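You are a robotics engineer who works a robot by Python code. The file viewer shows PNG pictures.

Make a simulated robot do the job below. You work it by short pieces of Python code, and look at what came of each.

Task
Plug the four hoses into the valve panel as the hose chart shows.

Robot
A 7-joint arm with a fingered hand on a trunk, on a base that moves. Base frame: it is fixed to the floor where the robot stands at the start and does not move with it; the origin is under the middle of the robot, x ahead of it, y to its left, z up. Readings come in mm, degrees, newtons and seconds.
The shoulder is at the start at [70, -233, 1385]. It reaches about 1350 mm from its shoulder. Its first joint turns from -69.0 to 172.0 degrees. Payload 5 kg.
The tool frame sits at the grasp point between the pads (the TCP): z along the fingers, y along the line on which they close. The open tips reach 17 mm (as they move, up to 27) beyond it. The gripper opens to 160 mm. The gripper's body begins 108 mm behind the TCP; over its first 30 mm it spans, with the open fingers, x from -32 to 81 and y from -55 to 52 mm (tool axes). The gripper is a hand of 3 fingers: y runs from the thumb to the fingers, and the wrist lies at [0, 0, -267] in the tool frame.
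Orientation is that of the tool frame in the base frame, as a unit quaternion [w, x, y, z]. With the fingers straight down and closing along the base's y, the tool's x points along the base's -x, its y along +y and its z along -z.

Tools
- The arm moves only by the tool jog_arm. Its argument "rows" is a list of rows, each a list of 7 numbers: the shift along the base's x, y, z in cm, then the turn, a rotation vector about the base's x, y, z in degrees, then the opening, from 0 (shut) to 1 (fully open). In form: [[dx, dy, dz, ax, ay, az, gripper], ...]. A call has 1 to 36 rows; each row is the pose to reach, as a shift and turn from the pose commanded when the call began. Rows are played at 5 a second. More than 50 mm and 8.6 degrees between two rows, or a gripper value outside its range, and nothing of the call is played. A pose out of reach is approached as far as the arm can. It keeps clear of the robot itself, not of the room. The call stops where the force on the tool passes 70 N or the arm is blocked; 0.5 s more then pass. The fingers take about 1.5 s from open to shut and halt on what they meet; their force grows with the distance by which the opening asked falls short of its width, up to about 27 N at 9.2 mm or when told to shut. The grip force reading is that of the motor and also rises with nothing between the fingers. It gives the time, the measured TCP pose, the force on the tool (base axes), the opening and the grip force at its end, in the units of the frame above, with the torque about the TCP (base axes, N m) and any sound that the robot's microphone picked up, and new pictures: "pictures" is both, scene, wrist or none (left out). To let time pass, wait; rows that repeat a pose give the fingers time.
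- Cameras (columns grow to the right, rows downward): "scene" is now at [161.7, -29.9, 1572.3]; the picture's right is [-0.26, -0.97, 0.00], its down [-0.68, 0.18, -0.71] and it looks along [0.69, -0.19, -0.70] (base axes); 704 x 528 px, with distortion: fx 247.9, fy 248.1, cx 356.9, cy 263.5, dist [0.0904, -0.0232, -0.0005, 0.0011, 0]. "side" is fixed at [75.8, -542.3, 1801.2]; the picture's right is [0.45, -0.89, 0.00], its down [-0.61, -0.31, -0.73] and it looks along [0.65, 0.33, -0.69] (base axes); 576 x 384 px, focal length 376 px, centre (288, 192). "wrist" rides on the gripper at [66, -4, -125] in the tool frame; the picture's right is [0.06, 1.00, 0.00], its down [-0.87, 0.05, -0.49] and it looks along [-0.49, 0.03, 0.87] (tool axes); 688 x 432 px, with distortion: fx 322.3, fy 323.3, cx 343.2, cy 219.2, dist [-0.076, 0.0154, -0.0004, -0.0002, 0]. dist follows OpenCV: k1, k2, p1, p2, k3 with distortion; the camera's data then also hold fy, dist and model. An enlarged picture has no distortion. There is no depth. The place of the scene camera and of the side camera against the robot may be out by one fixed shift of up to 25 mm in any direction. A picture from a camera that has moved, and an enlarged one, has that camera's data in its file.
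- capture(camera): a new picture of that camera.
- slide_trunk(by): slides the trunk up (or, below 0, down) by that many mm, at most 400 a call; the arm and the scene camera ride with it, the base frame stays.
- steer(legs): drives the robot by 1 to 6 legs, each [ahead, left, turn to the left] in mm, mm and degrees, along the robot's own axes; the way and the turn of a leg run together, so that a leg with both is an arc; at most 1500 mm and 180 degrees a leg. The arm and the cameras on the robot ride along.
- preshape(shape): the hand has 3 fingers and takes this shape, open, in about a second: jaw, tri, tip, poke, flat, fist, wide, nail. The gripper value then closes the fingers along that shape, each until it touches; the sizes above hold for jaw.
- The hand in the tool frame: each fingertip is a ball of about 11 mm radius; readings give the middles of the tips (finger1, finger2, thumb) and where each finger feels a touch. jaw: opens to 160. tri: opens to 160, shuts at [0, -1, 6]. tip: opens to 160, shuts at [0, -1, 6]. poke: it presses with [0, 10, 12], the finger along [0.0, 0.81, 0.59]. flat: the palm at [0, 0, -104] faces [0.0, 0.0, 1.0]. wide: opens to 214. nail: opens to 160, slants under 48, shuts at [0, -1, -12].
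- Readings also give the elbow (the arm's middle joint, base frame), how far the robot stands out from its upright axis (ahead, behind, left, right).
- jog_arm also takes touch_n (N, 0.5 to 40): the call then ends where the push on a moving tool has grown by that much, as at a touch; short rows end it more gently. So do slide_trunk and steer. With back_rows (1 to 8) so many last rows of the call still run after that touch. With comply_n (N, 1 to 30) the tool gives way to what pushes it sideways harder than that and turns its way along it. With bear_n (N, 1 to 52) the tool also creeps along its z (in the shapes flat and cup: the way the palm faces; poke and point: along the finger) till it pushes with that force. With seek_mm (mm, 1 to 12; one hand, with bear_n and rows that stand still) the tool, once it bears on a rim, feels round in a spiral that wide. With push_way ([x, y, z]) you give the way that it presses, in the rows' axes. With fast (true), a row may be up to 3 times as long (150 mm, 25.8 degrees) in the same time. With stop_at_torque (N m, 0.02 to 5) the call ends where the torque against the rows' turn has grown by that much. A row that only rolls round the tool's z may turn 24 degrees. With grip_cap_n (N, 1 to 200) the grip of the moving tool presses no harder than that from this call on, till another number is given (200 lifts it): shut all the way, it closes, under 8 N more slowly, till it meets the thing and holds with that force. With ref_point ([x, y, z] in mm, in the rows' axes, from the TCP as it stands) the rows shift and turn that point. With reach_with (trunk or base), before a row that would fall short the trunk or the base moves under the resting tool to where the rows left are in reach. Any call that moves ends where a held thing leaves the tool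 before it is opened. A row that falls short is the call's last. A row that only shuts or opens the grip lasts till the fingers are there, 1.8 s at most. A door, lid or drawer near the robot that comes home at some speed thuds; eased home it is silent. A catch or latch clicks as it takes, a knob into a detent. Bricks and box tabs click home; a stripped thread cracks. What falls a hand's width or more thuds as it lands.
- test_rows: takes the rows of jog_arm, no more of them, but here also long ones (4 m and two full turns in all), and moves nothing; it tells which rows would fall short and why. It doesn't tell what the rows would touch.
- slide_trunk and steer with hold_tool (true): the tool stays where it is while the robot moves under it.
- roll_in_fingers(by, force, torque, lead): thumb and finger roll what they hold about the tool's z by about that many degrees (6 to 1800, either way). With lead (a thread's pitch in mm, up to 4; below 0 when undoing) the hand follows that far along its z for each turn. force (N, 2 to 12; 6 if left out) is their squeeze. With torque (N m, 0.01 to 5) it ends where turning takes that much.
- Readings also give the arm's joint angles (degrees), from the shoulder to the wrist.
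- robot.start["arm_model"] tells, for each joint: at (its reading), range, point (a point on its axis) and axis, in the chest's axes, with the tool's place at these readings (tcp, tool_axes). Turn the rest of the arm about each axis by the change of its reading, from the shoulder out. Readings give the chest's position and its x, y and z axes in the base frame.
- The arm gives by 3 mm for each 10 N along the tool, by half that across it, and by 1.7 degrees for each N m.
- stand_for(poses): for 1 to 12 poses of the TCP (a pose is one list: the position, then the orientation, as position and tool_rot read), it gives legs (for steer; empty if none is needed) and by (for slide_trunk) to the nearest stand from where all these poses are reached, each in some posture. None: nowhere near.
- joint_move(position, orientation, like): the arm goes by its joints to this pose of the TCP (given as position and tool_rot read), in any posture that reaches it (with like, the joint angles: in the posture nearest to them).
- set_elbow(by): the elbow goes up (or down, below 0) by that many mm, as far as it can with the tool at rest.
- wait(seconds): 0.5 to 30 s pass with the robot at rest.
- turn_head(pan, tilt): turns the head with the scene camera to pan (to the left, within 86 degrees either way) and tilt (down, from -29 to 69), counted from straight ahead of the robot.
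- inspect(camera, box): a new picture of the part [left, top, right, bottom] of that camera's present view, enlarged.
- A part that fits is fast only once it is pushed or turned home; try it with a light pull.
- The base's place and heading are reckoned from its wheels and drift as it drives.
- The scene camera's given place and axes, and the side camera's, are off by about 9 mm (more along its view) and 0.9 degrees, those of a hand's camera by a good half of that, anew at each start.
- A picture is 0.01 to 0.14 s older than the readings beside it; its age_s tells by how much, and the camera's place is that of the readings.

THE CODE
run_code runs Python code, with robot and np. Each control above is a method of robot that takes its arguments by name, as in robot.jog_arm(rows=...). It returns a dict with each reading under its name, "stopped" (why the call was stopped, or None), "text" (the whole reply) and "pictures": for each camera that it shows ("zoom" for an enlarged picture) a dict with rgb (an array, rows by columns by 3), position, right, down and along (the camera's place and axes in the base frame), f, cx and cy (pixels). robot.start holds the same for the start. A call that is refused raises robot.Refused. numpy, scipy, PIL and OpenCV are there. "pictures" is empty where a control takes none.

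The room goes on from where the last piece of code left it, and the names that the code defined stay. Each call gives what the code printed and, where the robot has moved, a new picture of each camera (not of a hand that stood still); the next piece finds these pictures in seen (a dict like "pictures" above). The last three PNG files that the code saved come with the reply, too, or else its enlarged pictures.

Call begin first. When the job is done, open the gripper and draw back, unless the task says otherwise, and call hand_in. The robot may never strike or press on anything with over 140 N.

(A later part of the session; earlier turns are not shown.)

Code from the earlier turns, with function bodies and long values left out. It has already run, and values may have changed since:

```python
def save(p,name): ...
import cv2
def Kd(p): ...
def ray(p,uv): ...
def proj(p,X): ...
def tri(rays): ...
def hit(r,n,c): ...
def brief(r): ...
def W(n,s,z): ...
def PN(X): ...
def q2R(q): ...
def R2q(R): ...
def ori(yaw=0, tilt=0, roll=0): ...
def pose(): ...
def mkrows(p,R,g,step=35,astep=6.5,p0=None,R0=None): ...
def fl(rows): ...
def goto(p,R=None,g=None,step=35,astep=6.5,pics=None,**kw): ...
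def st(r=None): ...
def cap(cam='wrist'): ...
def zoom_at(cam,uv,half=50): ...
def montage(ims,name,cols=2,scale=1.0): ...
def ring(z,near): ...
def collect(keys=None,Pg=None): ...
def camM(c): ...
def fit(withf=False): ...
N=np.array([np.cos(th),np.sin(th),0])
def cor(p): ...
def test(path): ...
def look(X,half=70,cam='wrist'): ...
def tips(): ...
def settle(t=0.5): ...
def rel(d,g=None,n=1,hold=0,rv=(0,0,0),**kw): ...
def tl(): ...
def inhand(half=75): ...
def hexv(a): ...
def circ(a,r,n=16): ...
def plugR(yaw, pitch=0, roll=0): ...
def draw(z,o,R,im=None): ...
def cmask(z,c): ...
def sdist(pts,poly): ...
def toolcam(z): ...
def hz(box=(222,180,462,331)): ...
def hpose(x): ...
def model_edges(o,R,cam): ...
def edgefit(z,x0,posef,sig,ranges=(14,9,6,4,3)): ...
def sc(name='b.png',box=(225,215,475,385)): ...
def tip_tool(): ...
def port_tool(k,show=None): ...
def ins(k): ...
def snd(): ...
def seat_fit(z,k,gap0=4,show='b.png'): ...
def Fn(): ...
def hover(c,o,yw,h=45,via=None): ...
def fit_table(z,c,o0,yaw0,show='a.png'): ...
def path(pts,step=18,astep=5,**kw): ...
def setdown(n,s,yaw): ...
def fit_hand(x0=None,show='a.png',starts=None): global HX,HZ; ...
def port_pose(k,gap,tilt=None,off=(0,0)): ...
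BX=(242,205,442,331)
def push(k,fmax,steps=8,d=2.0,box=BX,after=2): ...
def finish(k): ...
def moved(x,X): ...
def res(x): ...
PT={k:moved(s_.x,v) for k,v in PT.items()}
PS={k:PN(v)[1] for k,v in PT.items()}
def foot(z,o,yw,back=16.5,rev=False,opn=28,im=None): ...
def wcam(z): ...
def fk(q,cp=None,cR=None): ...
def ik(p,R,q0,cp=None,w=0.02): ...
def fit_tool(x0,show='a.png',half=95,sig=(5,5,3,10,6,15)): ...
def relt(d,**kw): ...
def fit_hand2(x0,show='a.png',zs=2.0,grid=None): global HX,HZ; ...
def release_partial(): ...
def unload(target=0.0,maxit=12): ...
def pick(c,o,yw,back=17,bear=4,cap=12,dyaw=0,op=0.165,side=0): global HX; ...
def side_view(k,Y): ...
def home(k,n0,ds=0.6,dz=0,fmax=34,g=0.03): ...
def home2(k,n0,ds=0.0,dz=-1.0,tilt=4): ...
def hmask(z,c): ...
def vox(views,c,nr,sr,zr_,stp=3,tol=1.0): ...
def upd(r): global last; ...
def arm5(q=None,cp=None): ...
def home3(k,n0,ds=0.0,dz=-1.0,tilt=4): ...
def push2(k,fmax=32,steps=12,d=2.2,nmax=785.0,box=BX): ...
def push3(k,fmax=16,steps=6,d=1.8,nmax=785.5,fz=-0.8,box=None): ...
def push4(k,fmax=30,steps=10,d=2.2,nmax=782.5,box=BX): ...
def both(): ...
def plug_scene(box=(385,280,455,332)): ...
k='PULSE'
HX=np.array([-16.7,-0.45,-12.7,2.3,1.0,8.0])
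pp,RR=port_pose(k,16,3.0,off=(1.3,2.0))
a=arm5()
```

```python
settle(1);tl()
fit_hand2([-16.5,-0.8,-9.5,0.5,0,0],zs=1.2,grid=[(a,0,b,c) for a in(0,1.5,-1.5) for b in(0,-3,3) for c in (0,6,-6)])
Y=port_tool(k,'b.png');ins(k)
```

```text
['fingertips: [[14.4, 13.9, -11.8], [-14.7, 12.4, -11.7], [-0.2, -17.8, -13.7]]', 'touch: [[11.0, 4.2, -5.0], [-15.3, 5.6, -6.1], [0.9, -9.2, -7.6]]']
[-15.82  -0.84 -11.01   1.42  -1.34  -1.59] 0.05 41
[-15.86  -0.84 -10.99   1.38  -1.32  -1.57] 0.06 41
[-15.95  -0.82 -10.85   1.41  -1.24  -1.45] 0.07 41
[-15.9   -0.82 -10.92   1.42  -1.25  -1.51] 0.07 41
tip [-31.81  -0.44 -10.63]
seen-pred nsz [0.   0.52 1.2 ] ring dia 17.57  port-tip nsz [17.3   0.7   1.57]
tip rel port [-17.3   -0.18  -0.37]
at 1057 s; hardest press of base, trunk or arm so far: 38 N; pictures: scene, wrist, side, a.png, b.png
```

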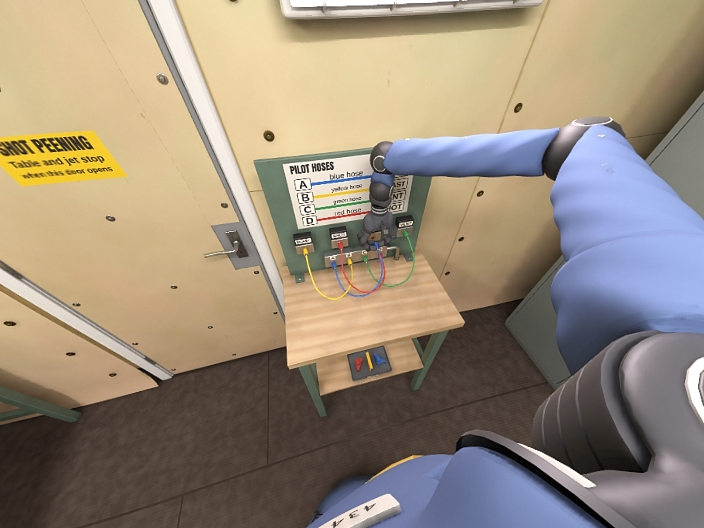

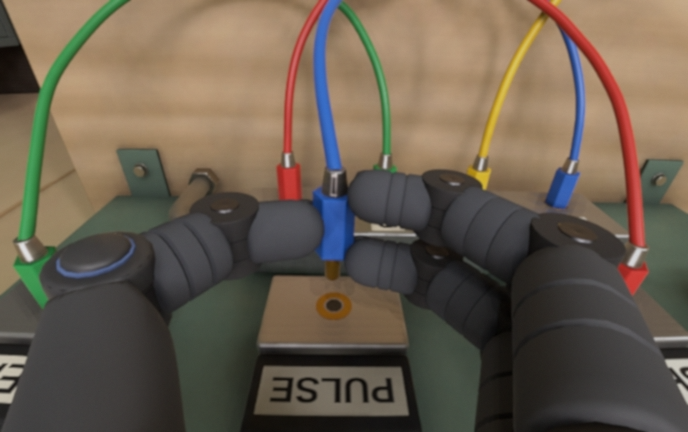

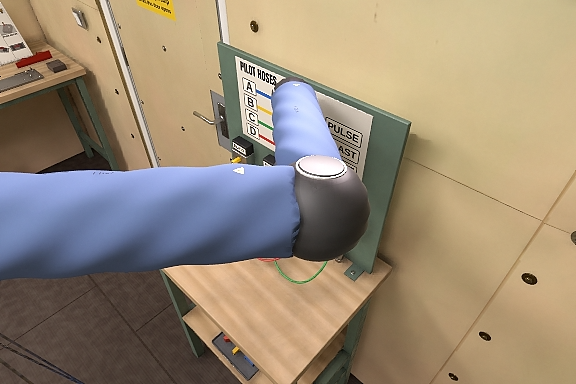

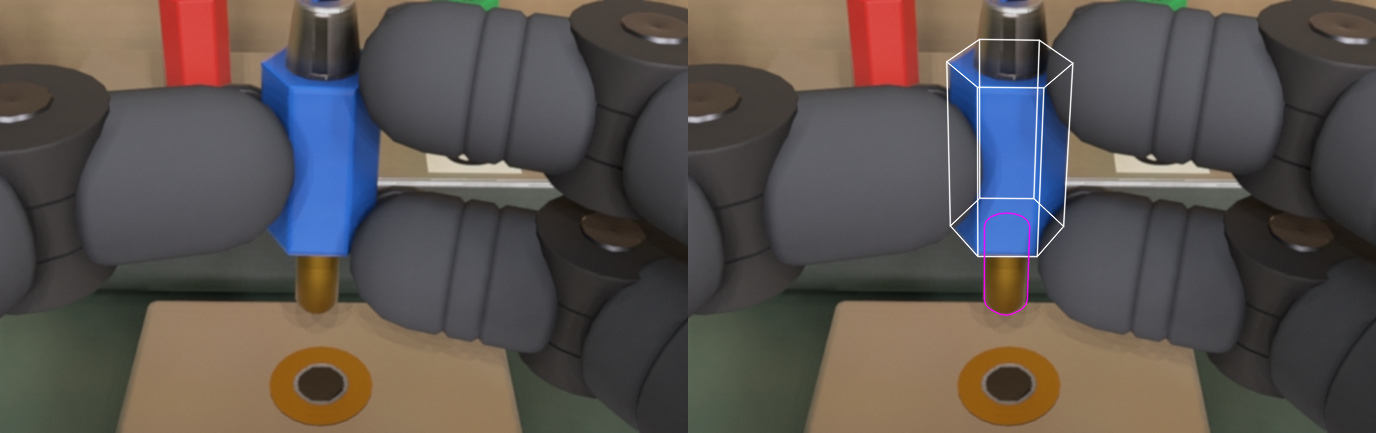

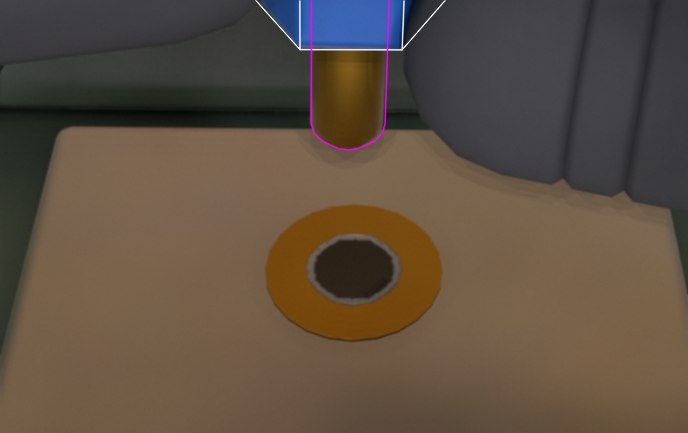

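```python
ims=[]
rel((12,0.5,1.4),n=5,hold=2,touch_n=2);st();ins(k);ims.append(hz(BX)['rgb'])
rel((7.5,0,0),n=6,hold=2,touch_n=2);st();ins(k);tl();ims.append(hz(BX)['rgb'])
montage(ims,'a.png',cols=2)
```

```text
t 1058.5 nsz [ 775.65  -11.3  1050.2 ] F(nsz) [-0.04 -0.36 -0.64] T [0.0, 0.01, -0.01] w 8.9 gf 11.7 q [84.6, 58.8, -97.7, 92.8, -75.9, -6.1, 52.0] elb [362.2, -428.0, 1507.9] None
tip rel port [-5.16  0.4   0.73]
STOP stopped in row 7: the force on the tool changed by as much as was asked; the commanded pose now lies on the row's line, as far along as the tool got
t 1060.5 nsz [ 782.58  -12.93 1050.7 ] F(nsz) [-0.74 -0.32  0.9 ] T [-0.01, -0.04, 0.01] w 8.9 gf 11.6 q [84.6, 58.3, -97.6, 91.6, -75.9, -5.9, 51.3] elb [365.5, -422.8, 1509.5] stopped in row 7: the force on the tool changed by as much as was asked; the commanded pose now lies on the row's line, as far along as the tool got
tip rel port [ 1.77 -1.28  1.23]
['fingertips: [[14.4, 13.9, -11.8], [-14.7, 13.0, -12.5], [-0.2, -17.8, -13.7]]', 'touch: [[11.2, 4.5, -4.5], [-15.5, 5.2, -5.8], [1.1, -9.2, -7.8]]']
at 1061 s; hardest press of base, trunk or arm so far: 38 N; pictures: scene, wrist, side, a.png
```

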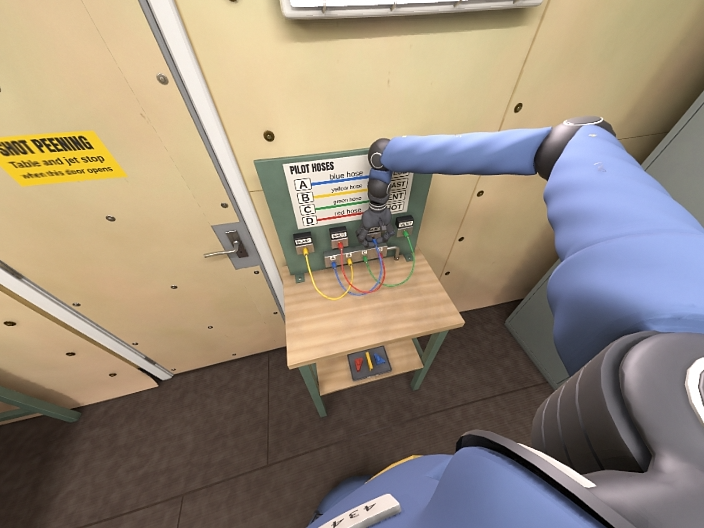

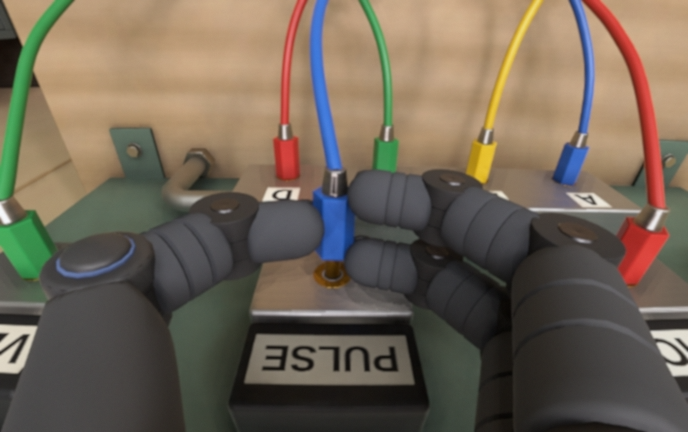

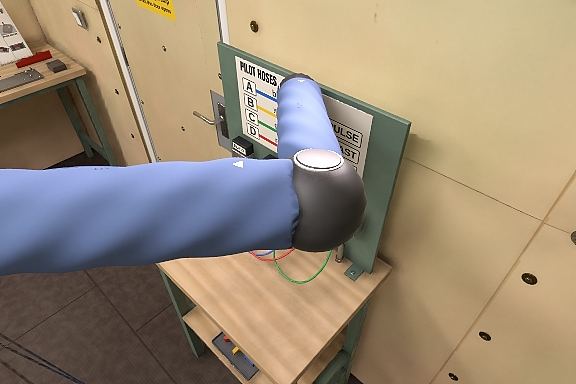

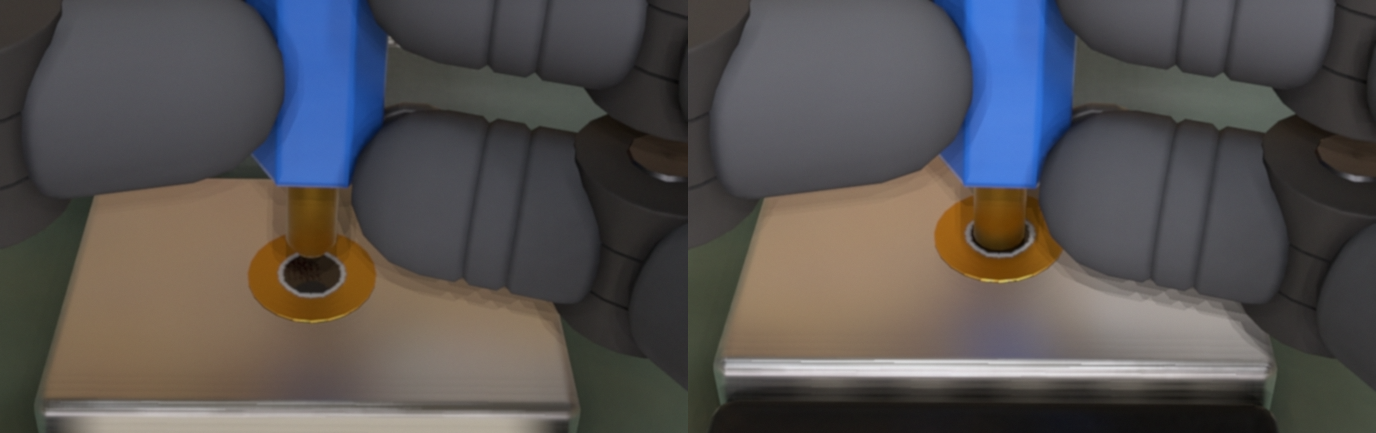

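```python
rel((0,0,0.5),hold=1)
print(push3(k,fmax=7.5,steps=6,d=1.6,nmax=786.8,fz=-0.4,box=BX));ins(k)
```

```text
n 784.1 s -11.2 z 1050.7 F [-0.95  1.1   0.22] T [0.0, -0.04, 0.01] w 6.9 ['touch: [[11.6, 4.8, -3.6], [-15.0, 5.8, -6.2], [2.3, -9.6, -5.3]]']
n 786.2 s -11.8 z 1051.5 F [-2.26 -0.3  -0.22] T [0.01, -0.02, 0.02] w 6.9 ['touch: [[10.7, 5.9, -3.7], [-14.8, 5.8, -5.6], [0.4, -8.7, -5.3]]']
n 787.3 s -11.9 z 1051.0 F [-5.09  1.03 -0.41] T [-0.04, -0.04, 0.01] w 6.9 ['touch: [[12.4, 4.9, -4.6], [-16.2, 8.1, -7.4], [0.8, -8.8, -5.6]]']
False
tip rel port [ 6.46 -0.23  1.53]
at 1064 s; hardest press of base, trunk or arm so far: 38 N; pictures: scene, wrist, side, a.png
```

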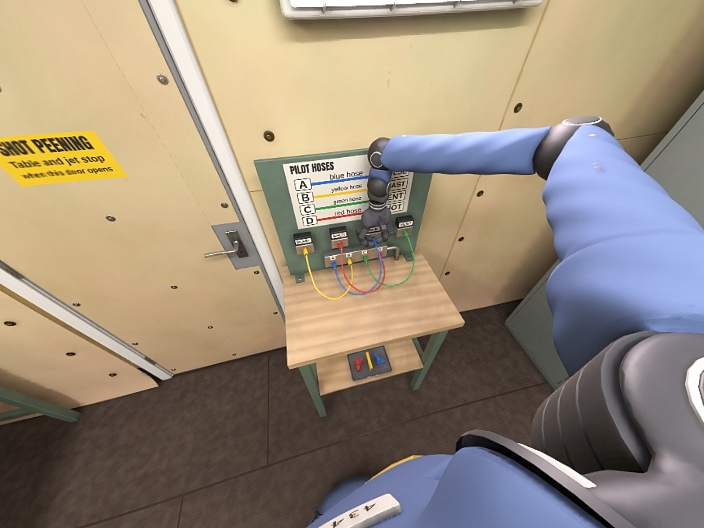

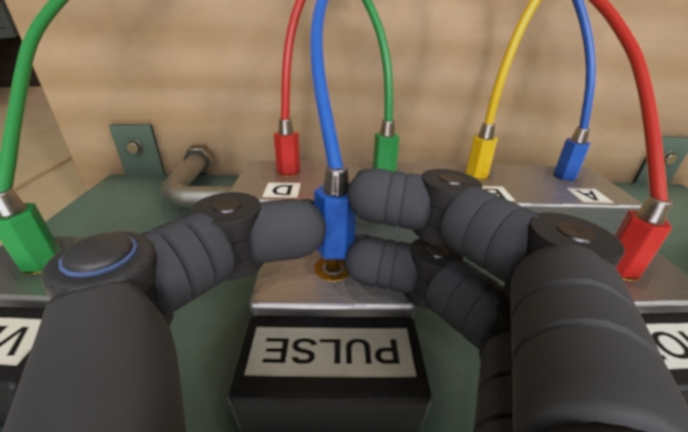

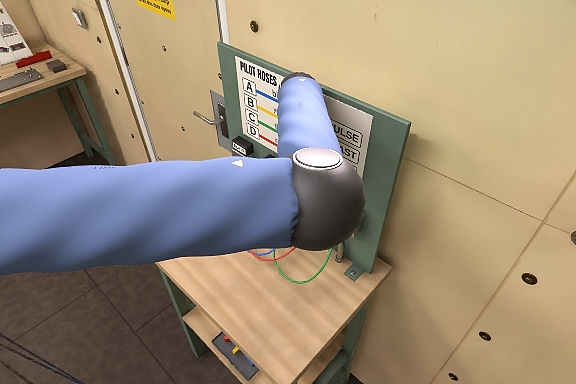

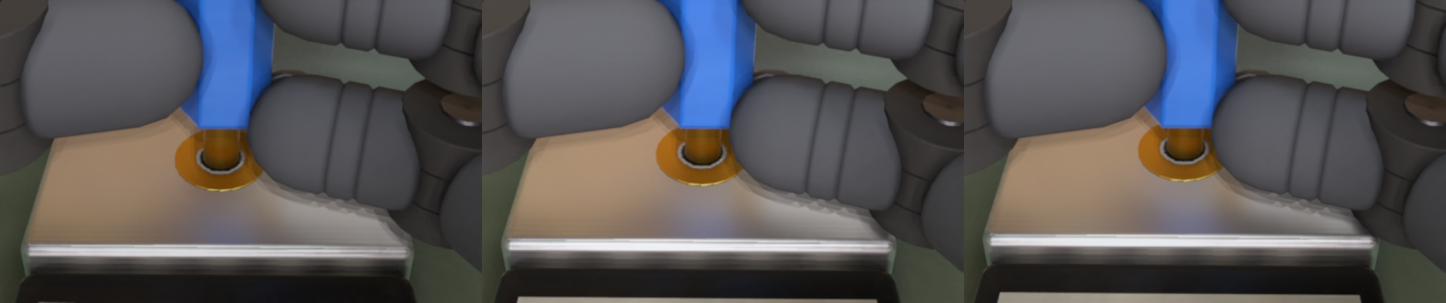

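```python
push3(k,fmax=7.5,steps=1,d=1.2,nmax=790,fz=-0.4,box=BX);ins(k)
unload(-2.0);za=hz()
rel((0,0,0),g=0.105,hold=3);snd();settle(1);st();tl();zb=hz()
montage([za['rgb'],zb['rgb']],'a.png')
```

```text
n 787.3 s -10.8 z 1051.4 F [-6.34 -0.39  0.94] T [0.0, -0.1, 0.02] w 6.9 ['touch: [[12.2, 5.6, -5.9], [-16.9, 10.6, -7.8], [0.6, -9.4, -5.9]]']
tip rel port [6.47 0.88 1.93]
t 1066.6 nsz [ 787.13  -10.66 1051.6 ] F(nsz) [-2.27 -0.67  0.81] T [-0.05, -0.05, -0.02] w 6.9 gf 11.9 q [84.6, 58.0, -97.5, 91.0, -76.0, -5.8, 51.0] elb [366.4, -422.2, 1508.4] None
t 1069.2 nsz [ 786.56   -9.79 1052.3 ] F(nsz) [-0.92 -0.21  0.36] T [0.0, -0.01, 0.04] w 16.0 gf 0.0 q [84.6, 58.0, -97.5, 91.1, -76.0, -5.8, 51.0] elb [366.4, -422.2, 1508.4] None
['fingertips: [[15.5, 17.7, -10.4], [-15.0, 19.1, -11.3], [0.1, -21.1, -13.7]]', 'touch: [-, [-24.9, 28.0, -12.9], -]']
at 1069 s; hardest press of base, trunk or arm so far: 38 N; pictures: scene, wrist, side, a.png
```

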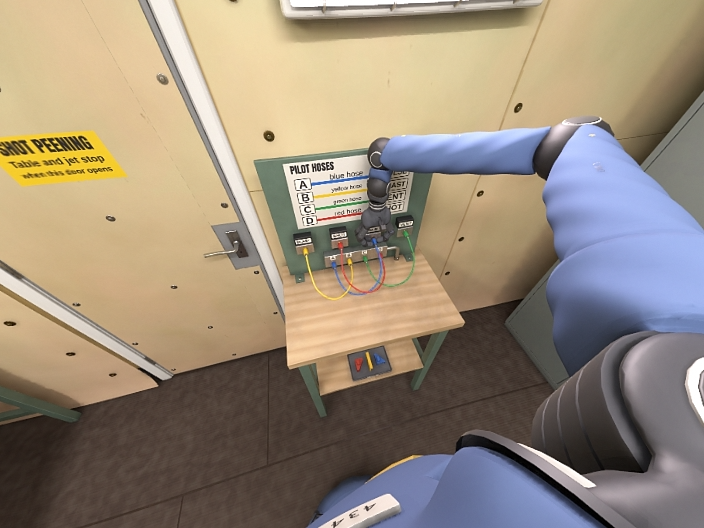

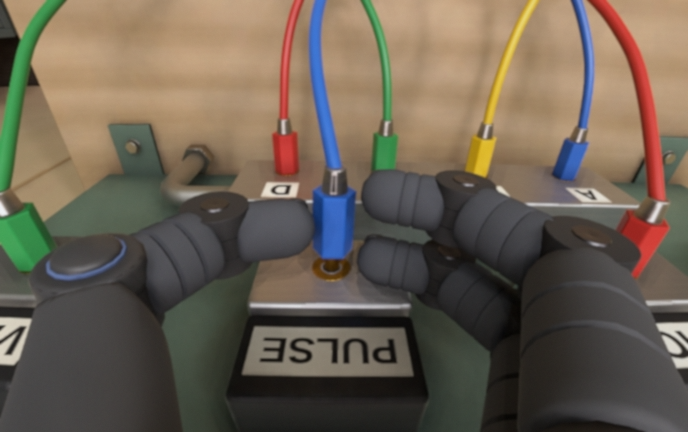

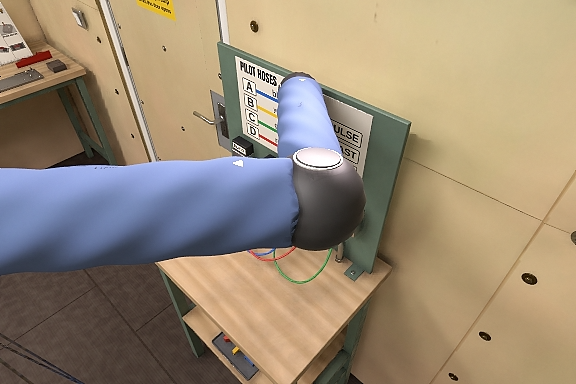

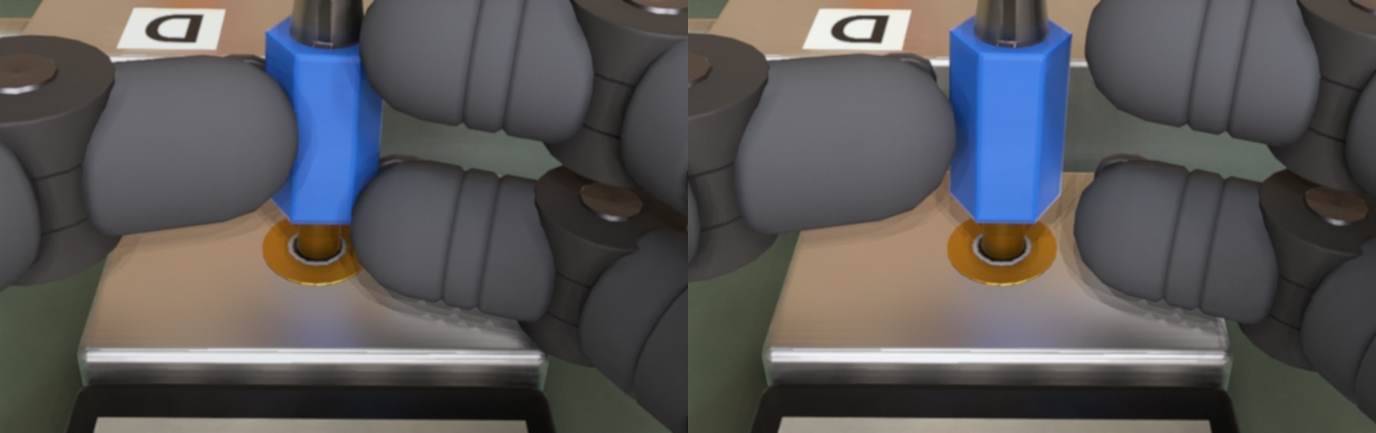

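```python
rel((0,0,0),g=0.145,hold=2)
rel((-3,-0.5,0),n=2);rel((-3,-0.3,-5),n=3,hold=2);st();za=hz()
rel((0,0,0),g=0,hold=3,grip_cap_n=12);settle();st();tl();zb=hz()
montage([za['rgb'],zb['rgb']],'b.png')
rel((0,0,1),hold=1)
print(push3(k,fmax=11,steps=5,d=1.8,nmax=785.6,fz=-0.6))
```

```text
t 1072.5 nsz [ 781.29  -11.01 1047.  ] F(nsz) [-0.31  0.29  0.3 ] T [0.02, 0.02, 0.0] w 23.2 gf 0.1 q [84.1, 58.4, -97.4, 91.8, -75.8, -6.1, 51.4] elb [366.7, -423.3, 1508.4] None
t 1074.7 nsz [ 781.24  -10.82 1047.2 ] F(nsz) [-0.58  0.45  0.42] T [-0.01, 0.01, 0.04] w 8.0 gf 4.9 q [84.1, 58.4, -97.4, 91.8, -75.8, -6.2, 51.4] elb [366.7, -423.3, 1508.4] None
['fingertips: [[15.3, 9.2, -12.1], [-14.1, 14.7, -11.3], [0.0, -20.0, -13.1]]', 'touch: [[13.2, 2.4, -7.3], [-14.6, 7.4, -7.4], [0.1, -10.9, -7.7]]']
n 782.7 s -11.3 z 1046.7 F [-4.39  1.11 -0.06] T [-0.04, -0.02, 0.03] w 7.4 ['touch: [[11.3, 3.1, -8.7], [-14.9, 8.1, -7.2], [0.2, -10.6, -7.7]]']
n 783.1 s -10.7 z 1047.3 F [-6.04  1.83  0.71] T [-0.04, -0.08, 0.04] w 7.4 ['touch: [[12.0, 4.0, -9.5], [-14.8, 6.2, -6.8], [-0.2, -10.0, -8.0]]']
n 784.9 s -10.5 z 1047.1 F [-6.42  1.54  1.6 ] T [-0.03, -0.08, 0.05] w 7.3 ['touch: [[10.2, 4.5, -8.9], [-15.0, 6.4, -7.0], [1.1, -9.9, -8.8]]']
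n 785.2 s -11.1 z 1048.0 F [-7.88  1.63  1.27] T [0.01, -0.06, 0.04] w 7.3 ['touch: [[10.1, 4.0, -8.6], [-15.3, 7.7, -6.4], [-0.8, -10.1, -7.9]]']
n 787.5 s -10.6 z 1048.0 F [-10.25   1.24   1.17] T [-0.03, -0.05, 0.08] w 7.2 ['touch: [[10.4, 4.7, -8.3], [-16.7, 10.5, -7.4], [0.5, -9.6, -7.9]]']
False
at 1080 s; hardest press of base, trunk or arm so far: 38 N; pictures: scene, wrist, side, b.png, a.png
```

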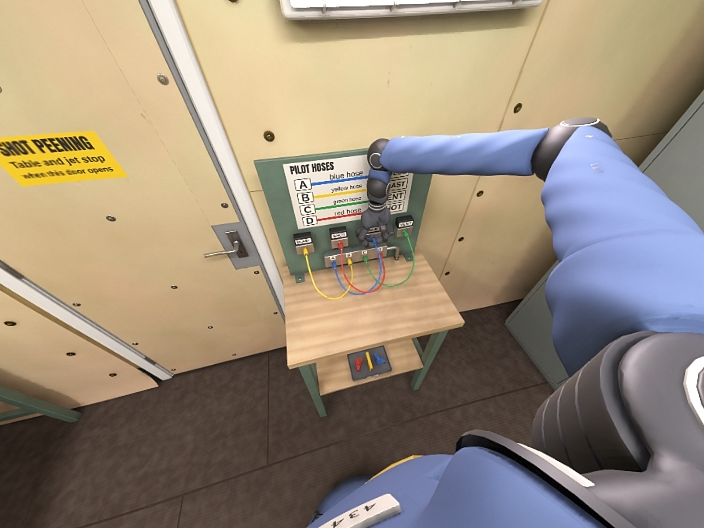

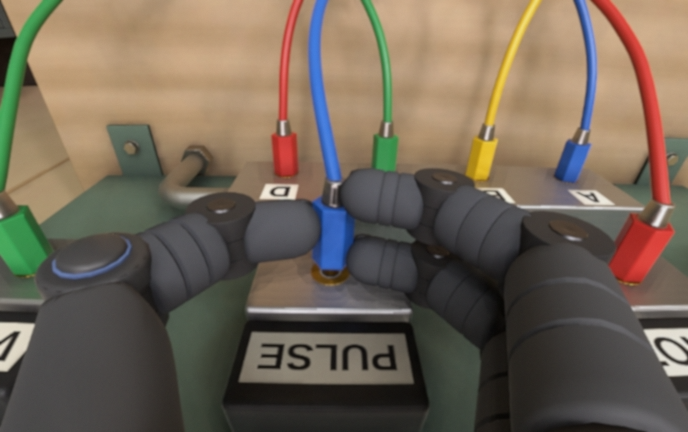

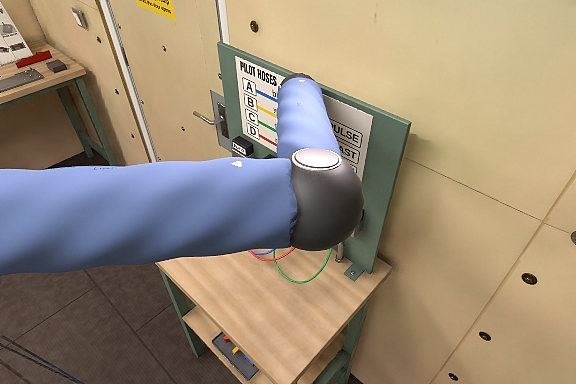

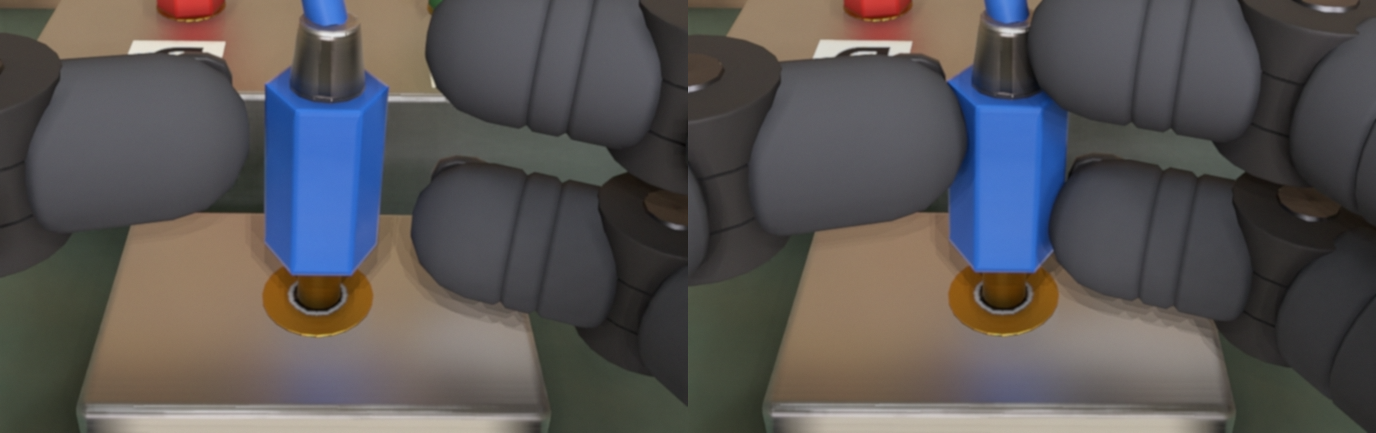

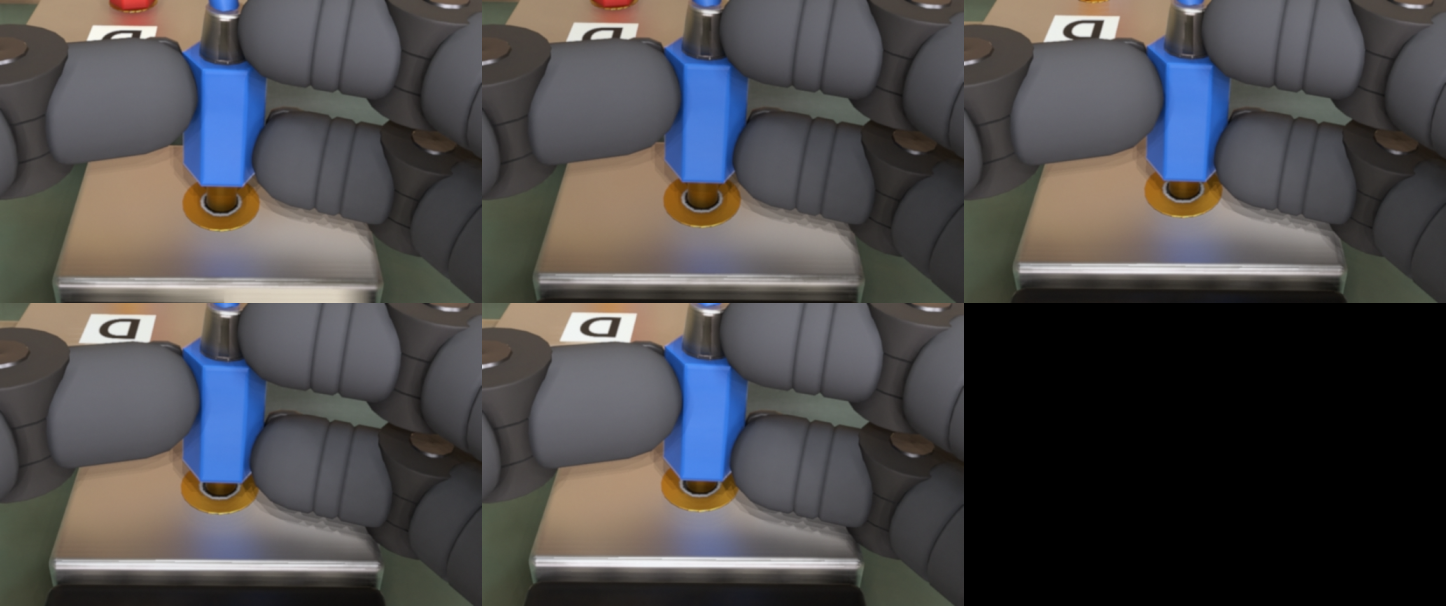

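```python
unload(-1.5)
rel((0,0,0),g=0.155,hold=3);snd();settle(0.8);st();tl()
rel((-6,0,-2),n=2)
goto(W(771.3,PS[k]+0.8,1043.2),ori(0,4),step=4,astep=2);settle();st();z0=hz()
rel((0,0,0),g=0,hold=3,grip_cap_n=16);settle();st();tl();z1=hz()
montage([z0['rgb'],z1['rgb']],'b.png',cols=2)
```

```text
t 1082.6 nsz [ 786.98  -10.5  1048.1 ] F(nsz) [-0.43  0.76  1.43] T [0.02, 0.0, 0.04] w 7.2 gf 4.3 q [84.2, 58.0, -97.2, 91.0, -76.0, -6.0, 50.9] elb [368.6, -424.3, 1508.7] None
t 1085.2 nsz [ 785.85  -11.98 1048.3 ] F(nsz) [-0.1   0.07 -0.22] T [0.01, -0.02, -0.02] w 24.9 gf 0.2 q [84.1, 58.0, -97.2, 91.0, -76.0, -6.0, 51.0] elb [368.6, -424.3, 1508.7] None
['fingertips: [[14.7, 22.8, -12.7], [-15.0, 22.8, -10.5], [-0.1, -25.0, -13.1]]']
t 1087.4 nsz [ 771.32  -13.61 1043.5 ] F(nsz) [-0.12 -0.02  0.24] T [0.01, 0.0, 0.02] w 24.9 gf 0.0 q [83.5, 59.6, -97.2, 94.1, -75.0, -7.7, 50.0] elb [354.9, -432.3, 1502.7] None
t 1089.8 nsz [ 771.2   -13.54 1043.6 ] F(nsz) [-0.79  0.48  0.45] T [0.02, -0.02, 0.05] w 5.0 gf 10.4 q [83.5, 59.6, -97.2, 94.1, -75.0, -7.8, 50.0] elb [354.9, -432.3, 1502.7] None
['fingertips: [[15.4, 4.1, -13.7], [-15.2, 16.3, -11.0], [0.1, -15.9, -13.6]]', 'touch: [-, [-14.5, 7.5, -12.1], [-7.4, -10.2, -12.1]]']
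at 1090 s; hardest press of base, trunk or arm so far: 38 N; pictures: scene, wrist, side, b.png
```

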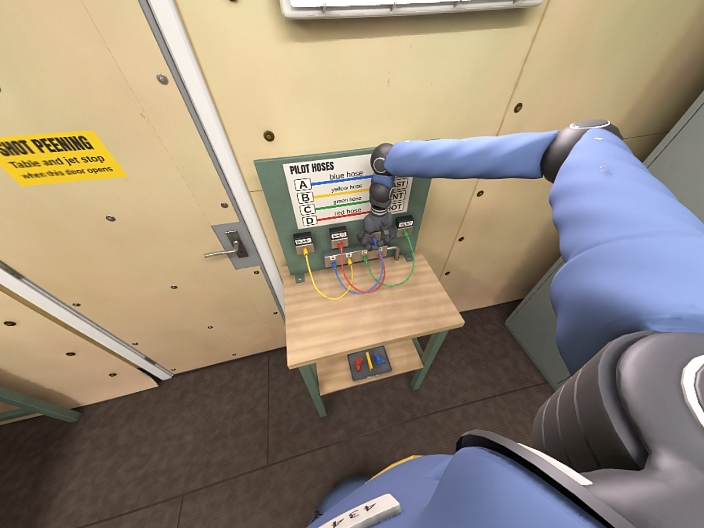

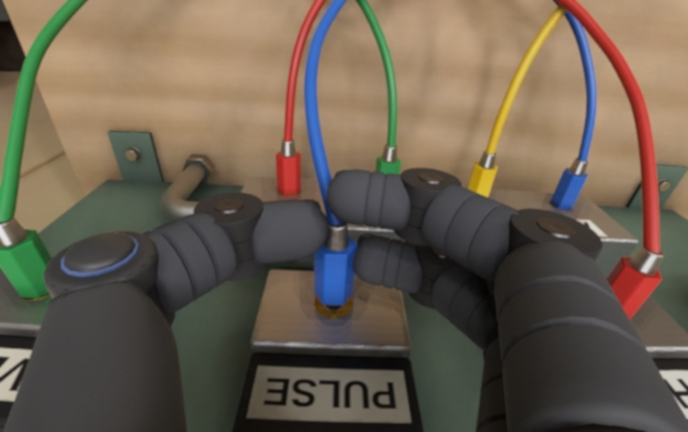

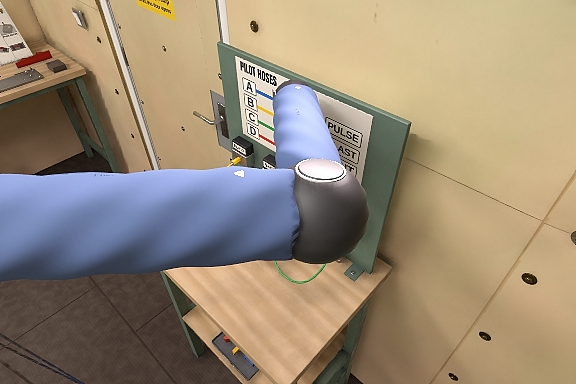

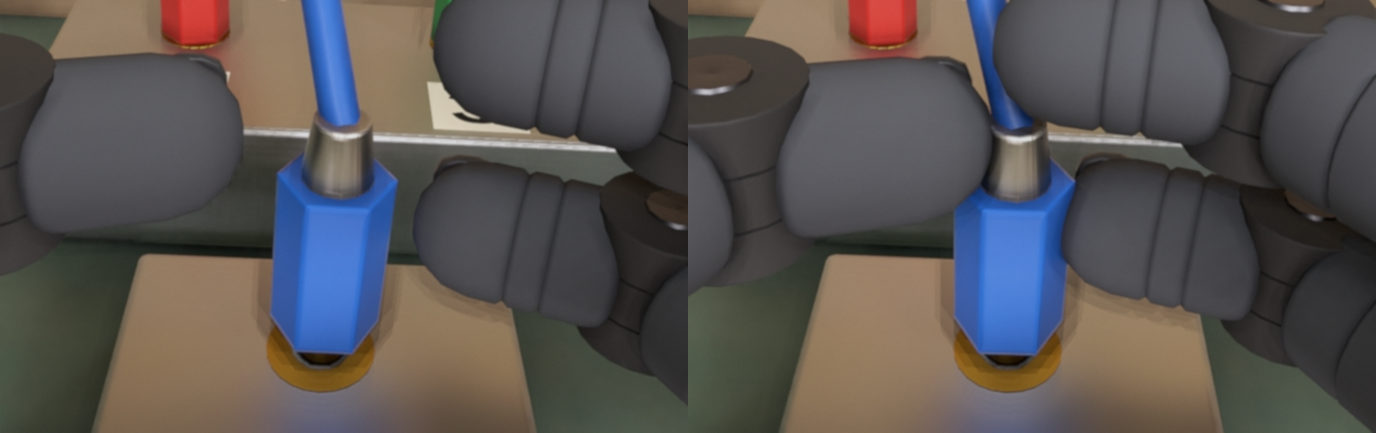

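```python
print(push4('PULSE'))
```

```text
n 773.1 s -14.1 z 1043.6 F [-5.31  0.18  0.32] T [-0.02, -0.1, 0.0] w 1.8 ['touch: [-, [-15.0, 8.9, -10.2], [-7.0, -9.6, -12.0]]']
n 773.6 s -13.5 z 1043.4 F [-8.63  0.57  0.35] T [-0.01, -0.12, 0.02] w 1.8 ['touch: [-, [-14.9, 8.8, -11.1], [-6.9, -8.9, -11.6]]']
n 774.3 s -13.8 z 1044.2 F [-13.06   0.5    0.74] T [0.0, -0.16, 0.01] w 1.9 ['touch: [-, [-15.3, 9.2, -10.5], [-6.4, -8.5, -11.6]]']
n 775.4 s -13.7 z 1043.5 F [-12.39   0.26   1.88] T [-0.04, -0.16, -0.01] w 1.9 ['touch: [-, [-15.6, 8.7, -10.6], [-6.1, -9.1, -11.9]]']
n 778.9 s -13.2 z 1042.8 F [-12.17  -0.79   1.26] T [-0.04, -0.18, -0.02] w 1.9 ['touch: [-, [-15.0, 8.4, -10.5], [-5.5, -8.8, -12.2]]', 'heard: snap']
n 779.3 s -13.6 z 1042.6 F [-19.2   -1.06   2.8 ] T [-0.04, -0.26, 0.0] w 2.3 ['touch: [-, [-15.5, 8.2, -11.7], [-5.7, -9.0, -11.9]]']
True
at 1096 s; hardest press of base, trunk or arm so far: 38 N; pictures: scene, wrist, side, a.png
```

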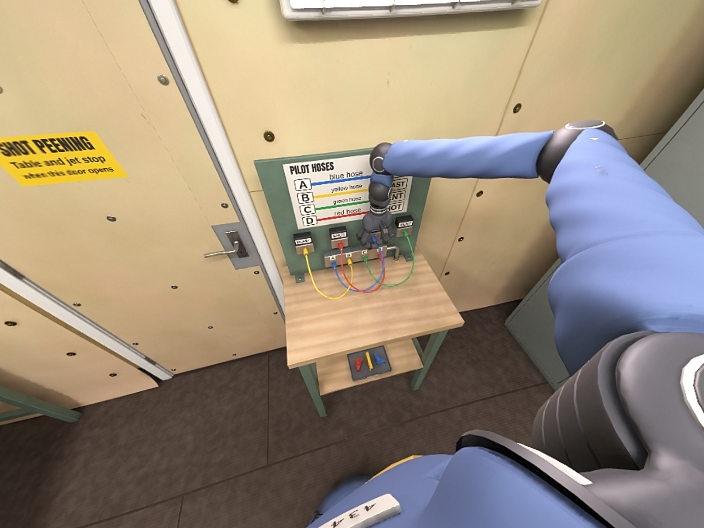

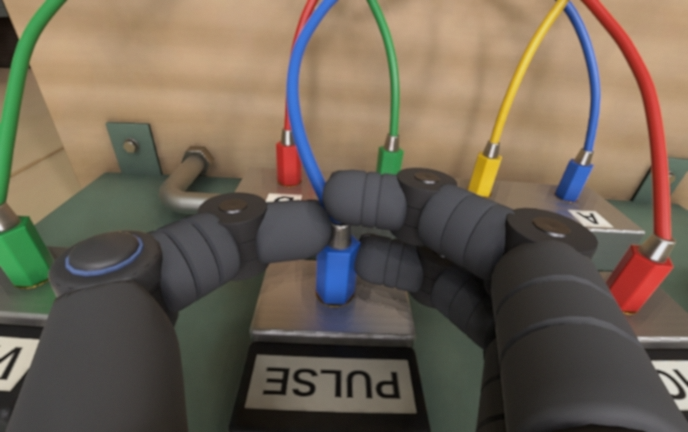

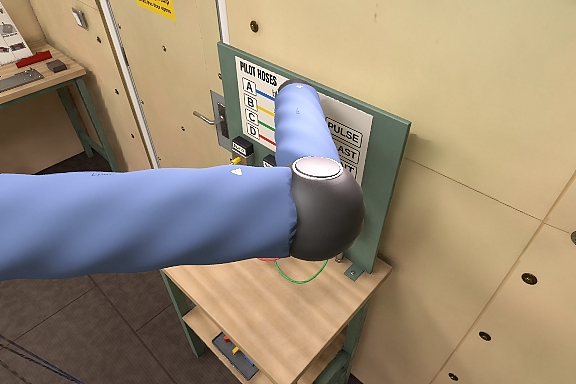

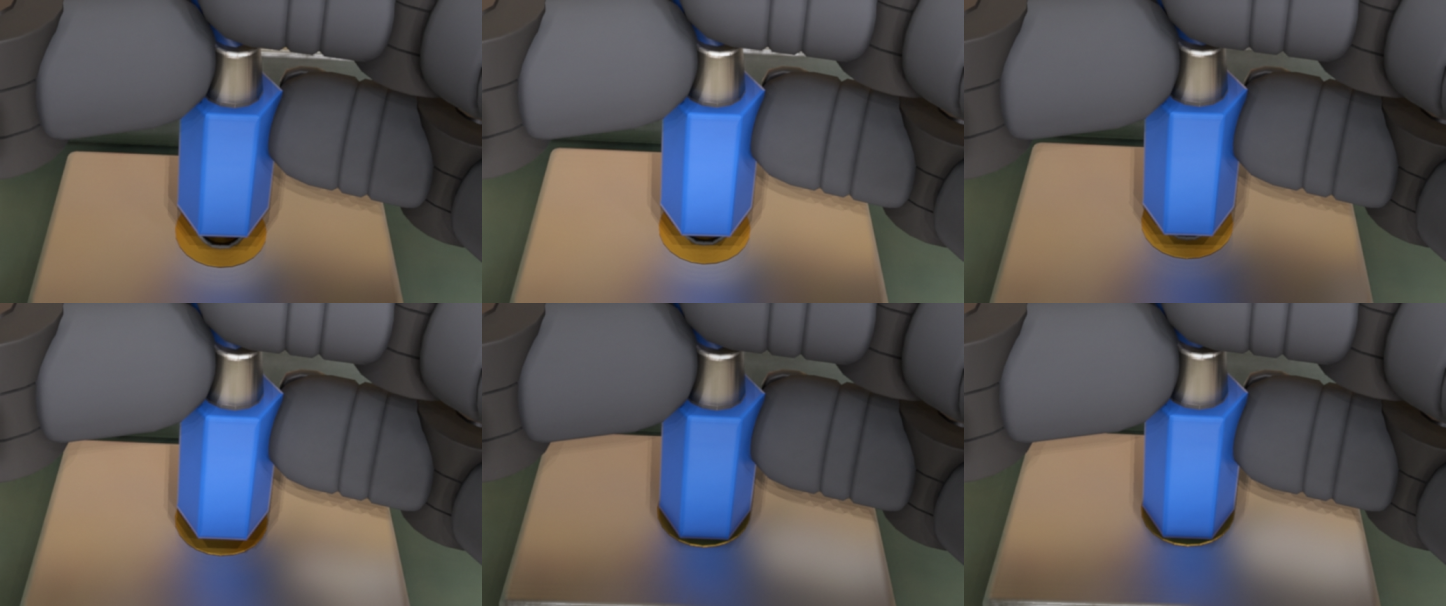

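```python
finish('PULSE');st()
path([(W(700,-10,1170),ori(0,0))],20,5);settle()
ims={}
for s0,ks in ((-85,['VENT','D']),(35,['PULSE','C','B']),(195,['SHOT','A','BLAST'])):
    goto(W(735,s0,1150),ori(0,8),step=25);settle();st()
    for kk in ks:
        z=look(PT[kk]-12*N,40)
        im=z['rgb'].copy();cv2.putText(im,kk,(10,40),cv2.FONT_HERSHEY_SIMPLEX,1.3,(255,255,255),3);ims[kk]=im
montage([ims[x] for x in ('A','B','C','D','BLAST','SHOT','PULSE','VENT')],'b.png',cols=4,scale=0.55)
```

```text
t 1099.6 nsz [ 778.18  -13.9  1042.9 ] F(nsz) [4.11 0.33 2.29] T [0.0, 0.03, 0.03] w 1.9 gf 16.1 q [83.4, 59.2, -96.9, 93.2, -75.1, -7.6, 49.4] elb [357.5, -427.8, 1500.4] None
t 1105.1 nsz [ 773.81  -14.65 1068.1 ] F(nsz) [ 0.16 -0.17  0.  ] T [-0.03, -0.01, 0.01] w 24.1 gf 0.2 q [87.9, 59.8, -100.1, 95.1, -75.9, -5.7, 51.0] elb [355.1, -432.1, 1523.0] None
t 1106.4 nsz [ 743.51  -12.54 1128.4 ] F(nsz) [-0.18  0.26 -0.7 ] T [0.0, 0.02, 0.02] w 23.8 gf 0.1 q [100.8, 61.5, -111.0, 102.5, -75.4, -1.4, 56.4] elb [338.2, -443.3, 1584.2] None
t 1109.9 nsz [ 735.1   -86.24 1151.8 ] F(nsz) [-0.   -0.28 -0.13] T [-0.03, -0.03, 0.0] w 23.8 gf 0.0 q [109.4, 68.6, -118.9, 105.7, -72.9, -2.7, 52.3] elb [265.7, -479.2, 1603.3] None
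t 1111.8 nsz [ 734.23   36.1  1146.4 ] F(nsz) [-0.15 -0.24  0.06] T [-0.01, 0.02, 0.01] w 23.8 gf 0.1 q [107.4, 58.1, -118.0, 107.7, -71.3, -2.7, 64.5] elb [357.3, -425.9, 1619.7] None
t 1114.2 nsz [ 735.26  195.87 1151.7 ] F(nsz) [0.21 0.1  0.17] T [0.0, 0.02, -0.01] w 23.8 gf 0.0 q [105.2, 43.2, -115.5, 105.4, -71.0, -1.7, 76.8] elb [460.1, -323.2, 1637.9] None
at 1114 s; hardest press of base, trunk or arm so far: 38 N; pictures: scene, wrist, side, a.png, b.png
```

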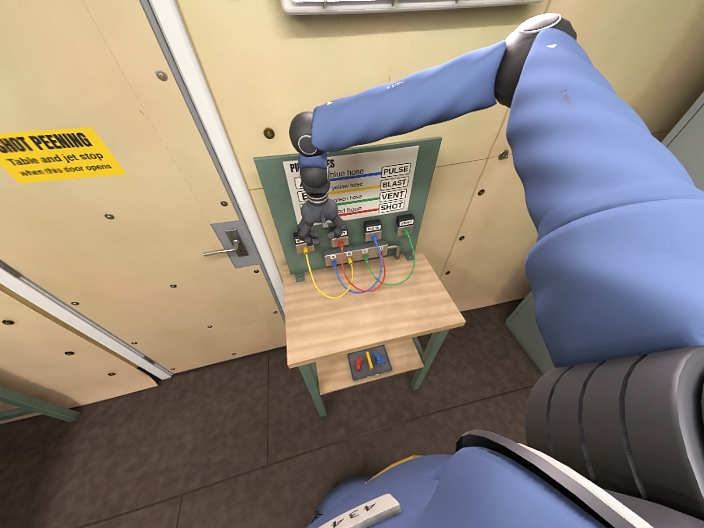

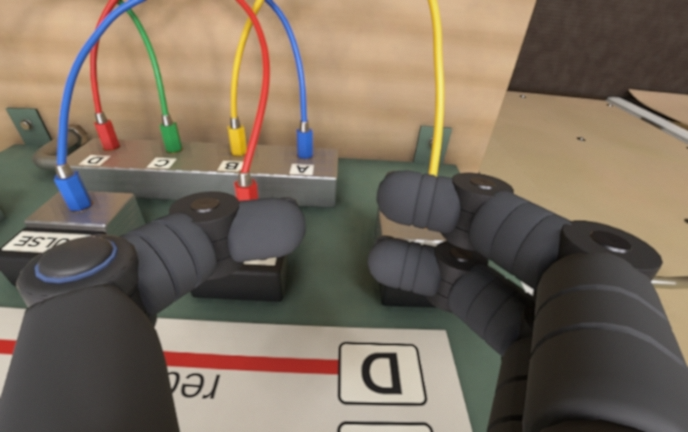

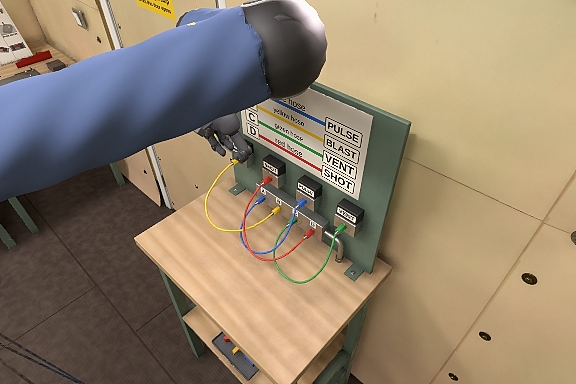

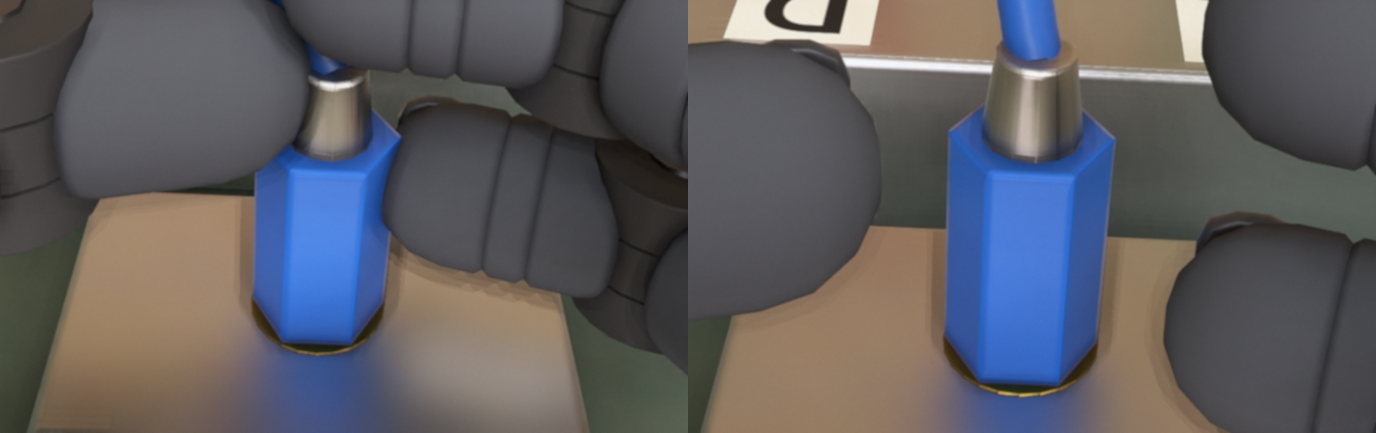

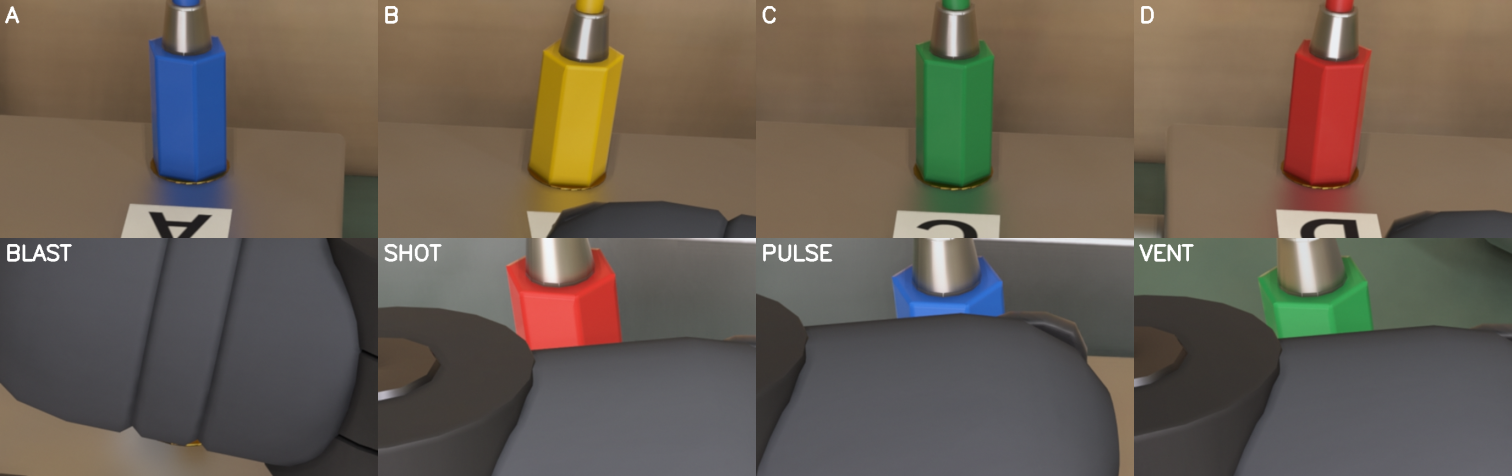

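```python
ims2=[]
for kk in ('BLAST','SHOT','PULSE','VENT'):
    goto(W(735,PS[kk],1150),ori(0,8),step=25);settle()
    z=look(PT[kk]-12*N,45)
    im=z['rgb'].copy();cv2.putText(im,kk,(10,40),cv2.FONT_HERSHEY_SIMPLEX,1.3,(255,255,255),3);ims2.append(im)
montage(ims2,'a.png',cols=4,scale=0.55)
path([(W(620,-130,1170),ori(0,4)),(W(500,-150,1170),ori(0,0))],25,5);settle();st()
rel((0,0,0),g=1.0,hold=8,grip_cap_n=200);settle(3);st();snd()
zs_=sc('b.png',(245,140,455,310))
```

```text
t 1125.3 nsz [ 522.63 -145.99 1169.5 ] F(nsz) [-0.14 -0.13  0.21] T [-0.02, -0.02, -0.02] w 23.8 gf 0.0 q [125.8, 86.1, -129.6, 127.5, -85.1, -1.7, 56.5] elb [108.8, -525.3, 1567.5] None
t 1131.3 nsz [ 523.65 -146.63 1168.8 ] F(nsz) [-0.11 -0.07  0.04] T [0.02, -0.01, -0.03] w 158.4 gf 0.1 q [125.7, 86.1, -129.6, 127.5, -85.0, -1.7, 56.5] elb [108.8, -525.3, 1567.5] None
at 1131 s; hardest press of base, trunk or arm so far: 38 N; pictures: scene, wrist, side, a.png, b.png
```

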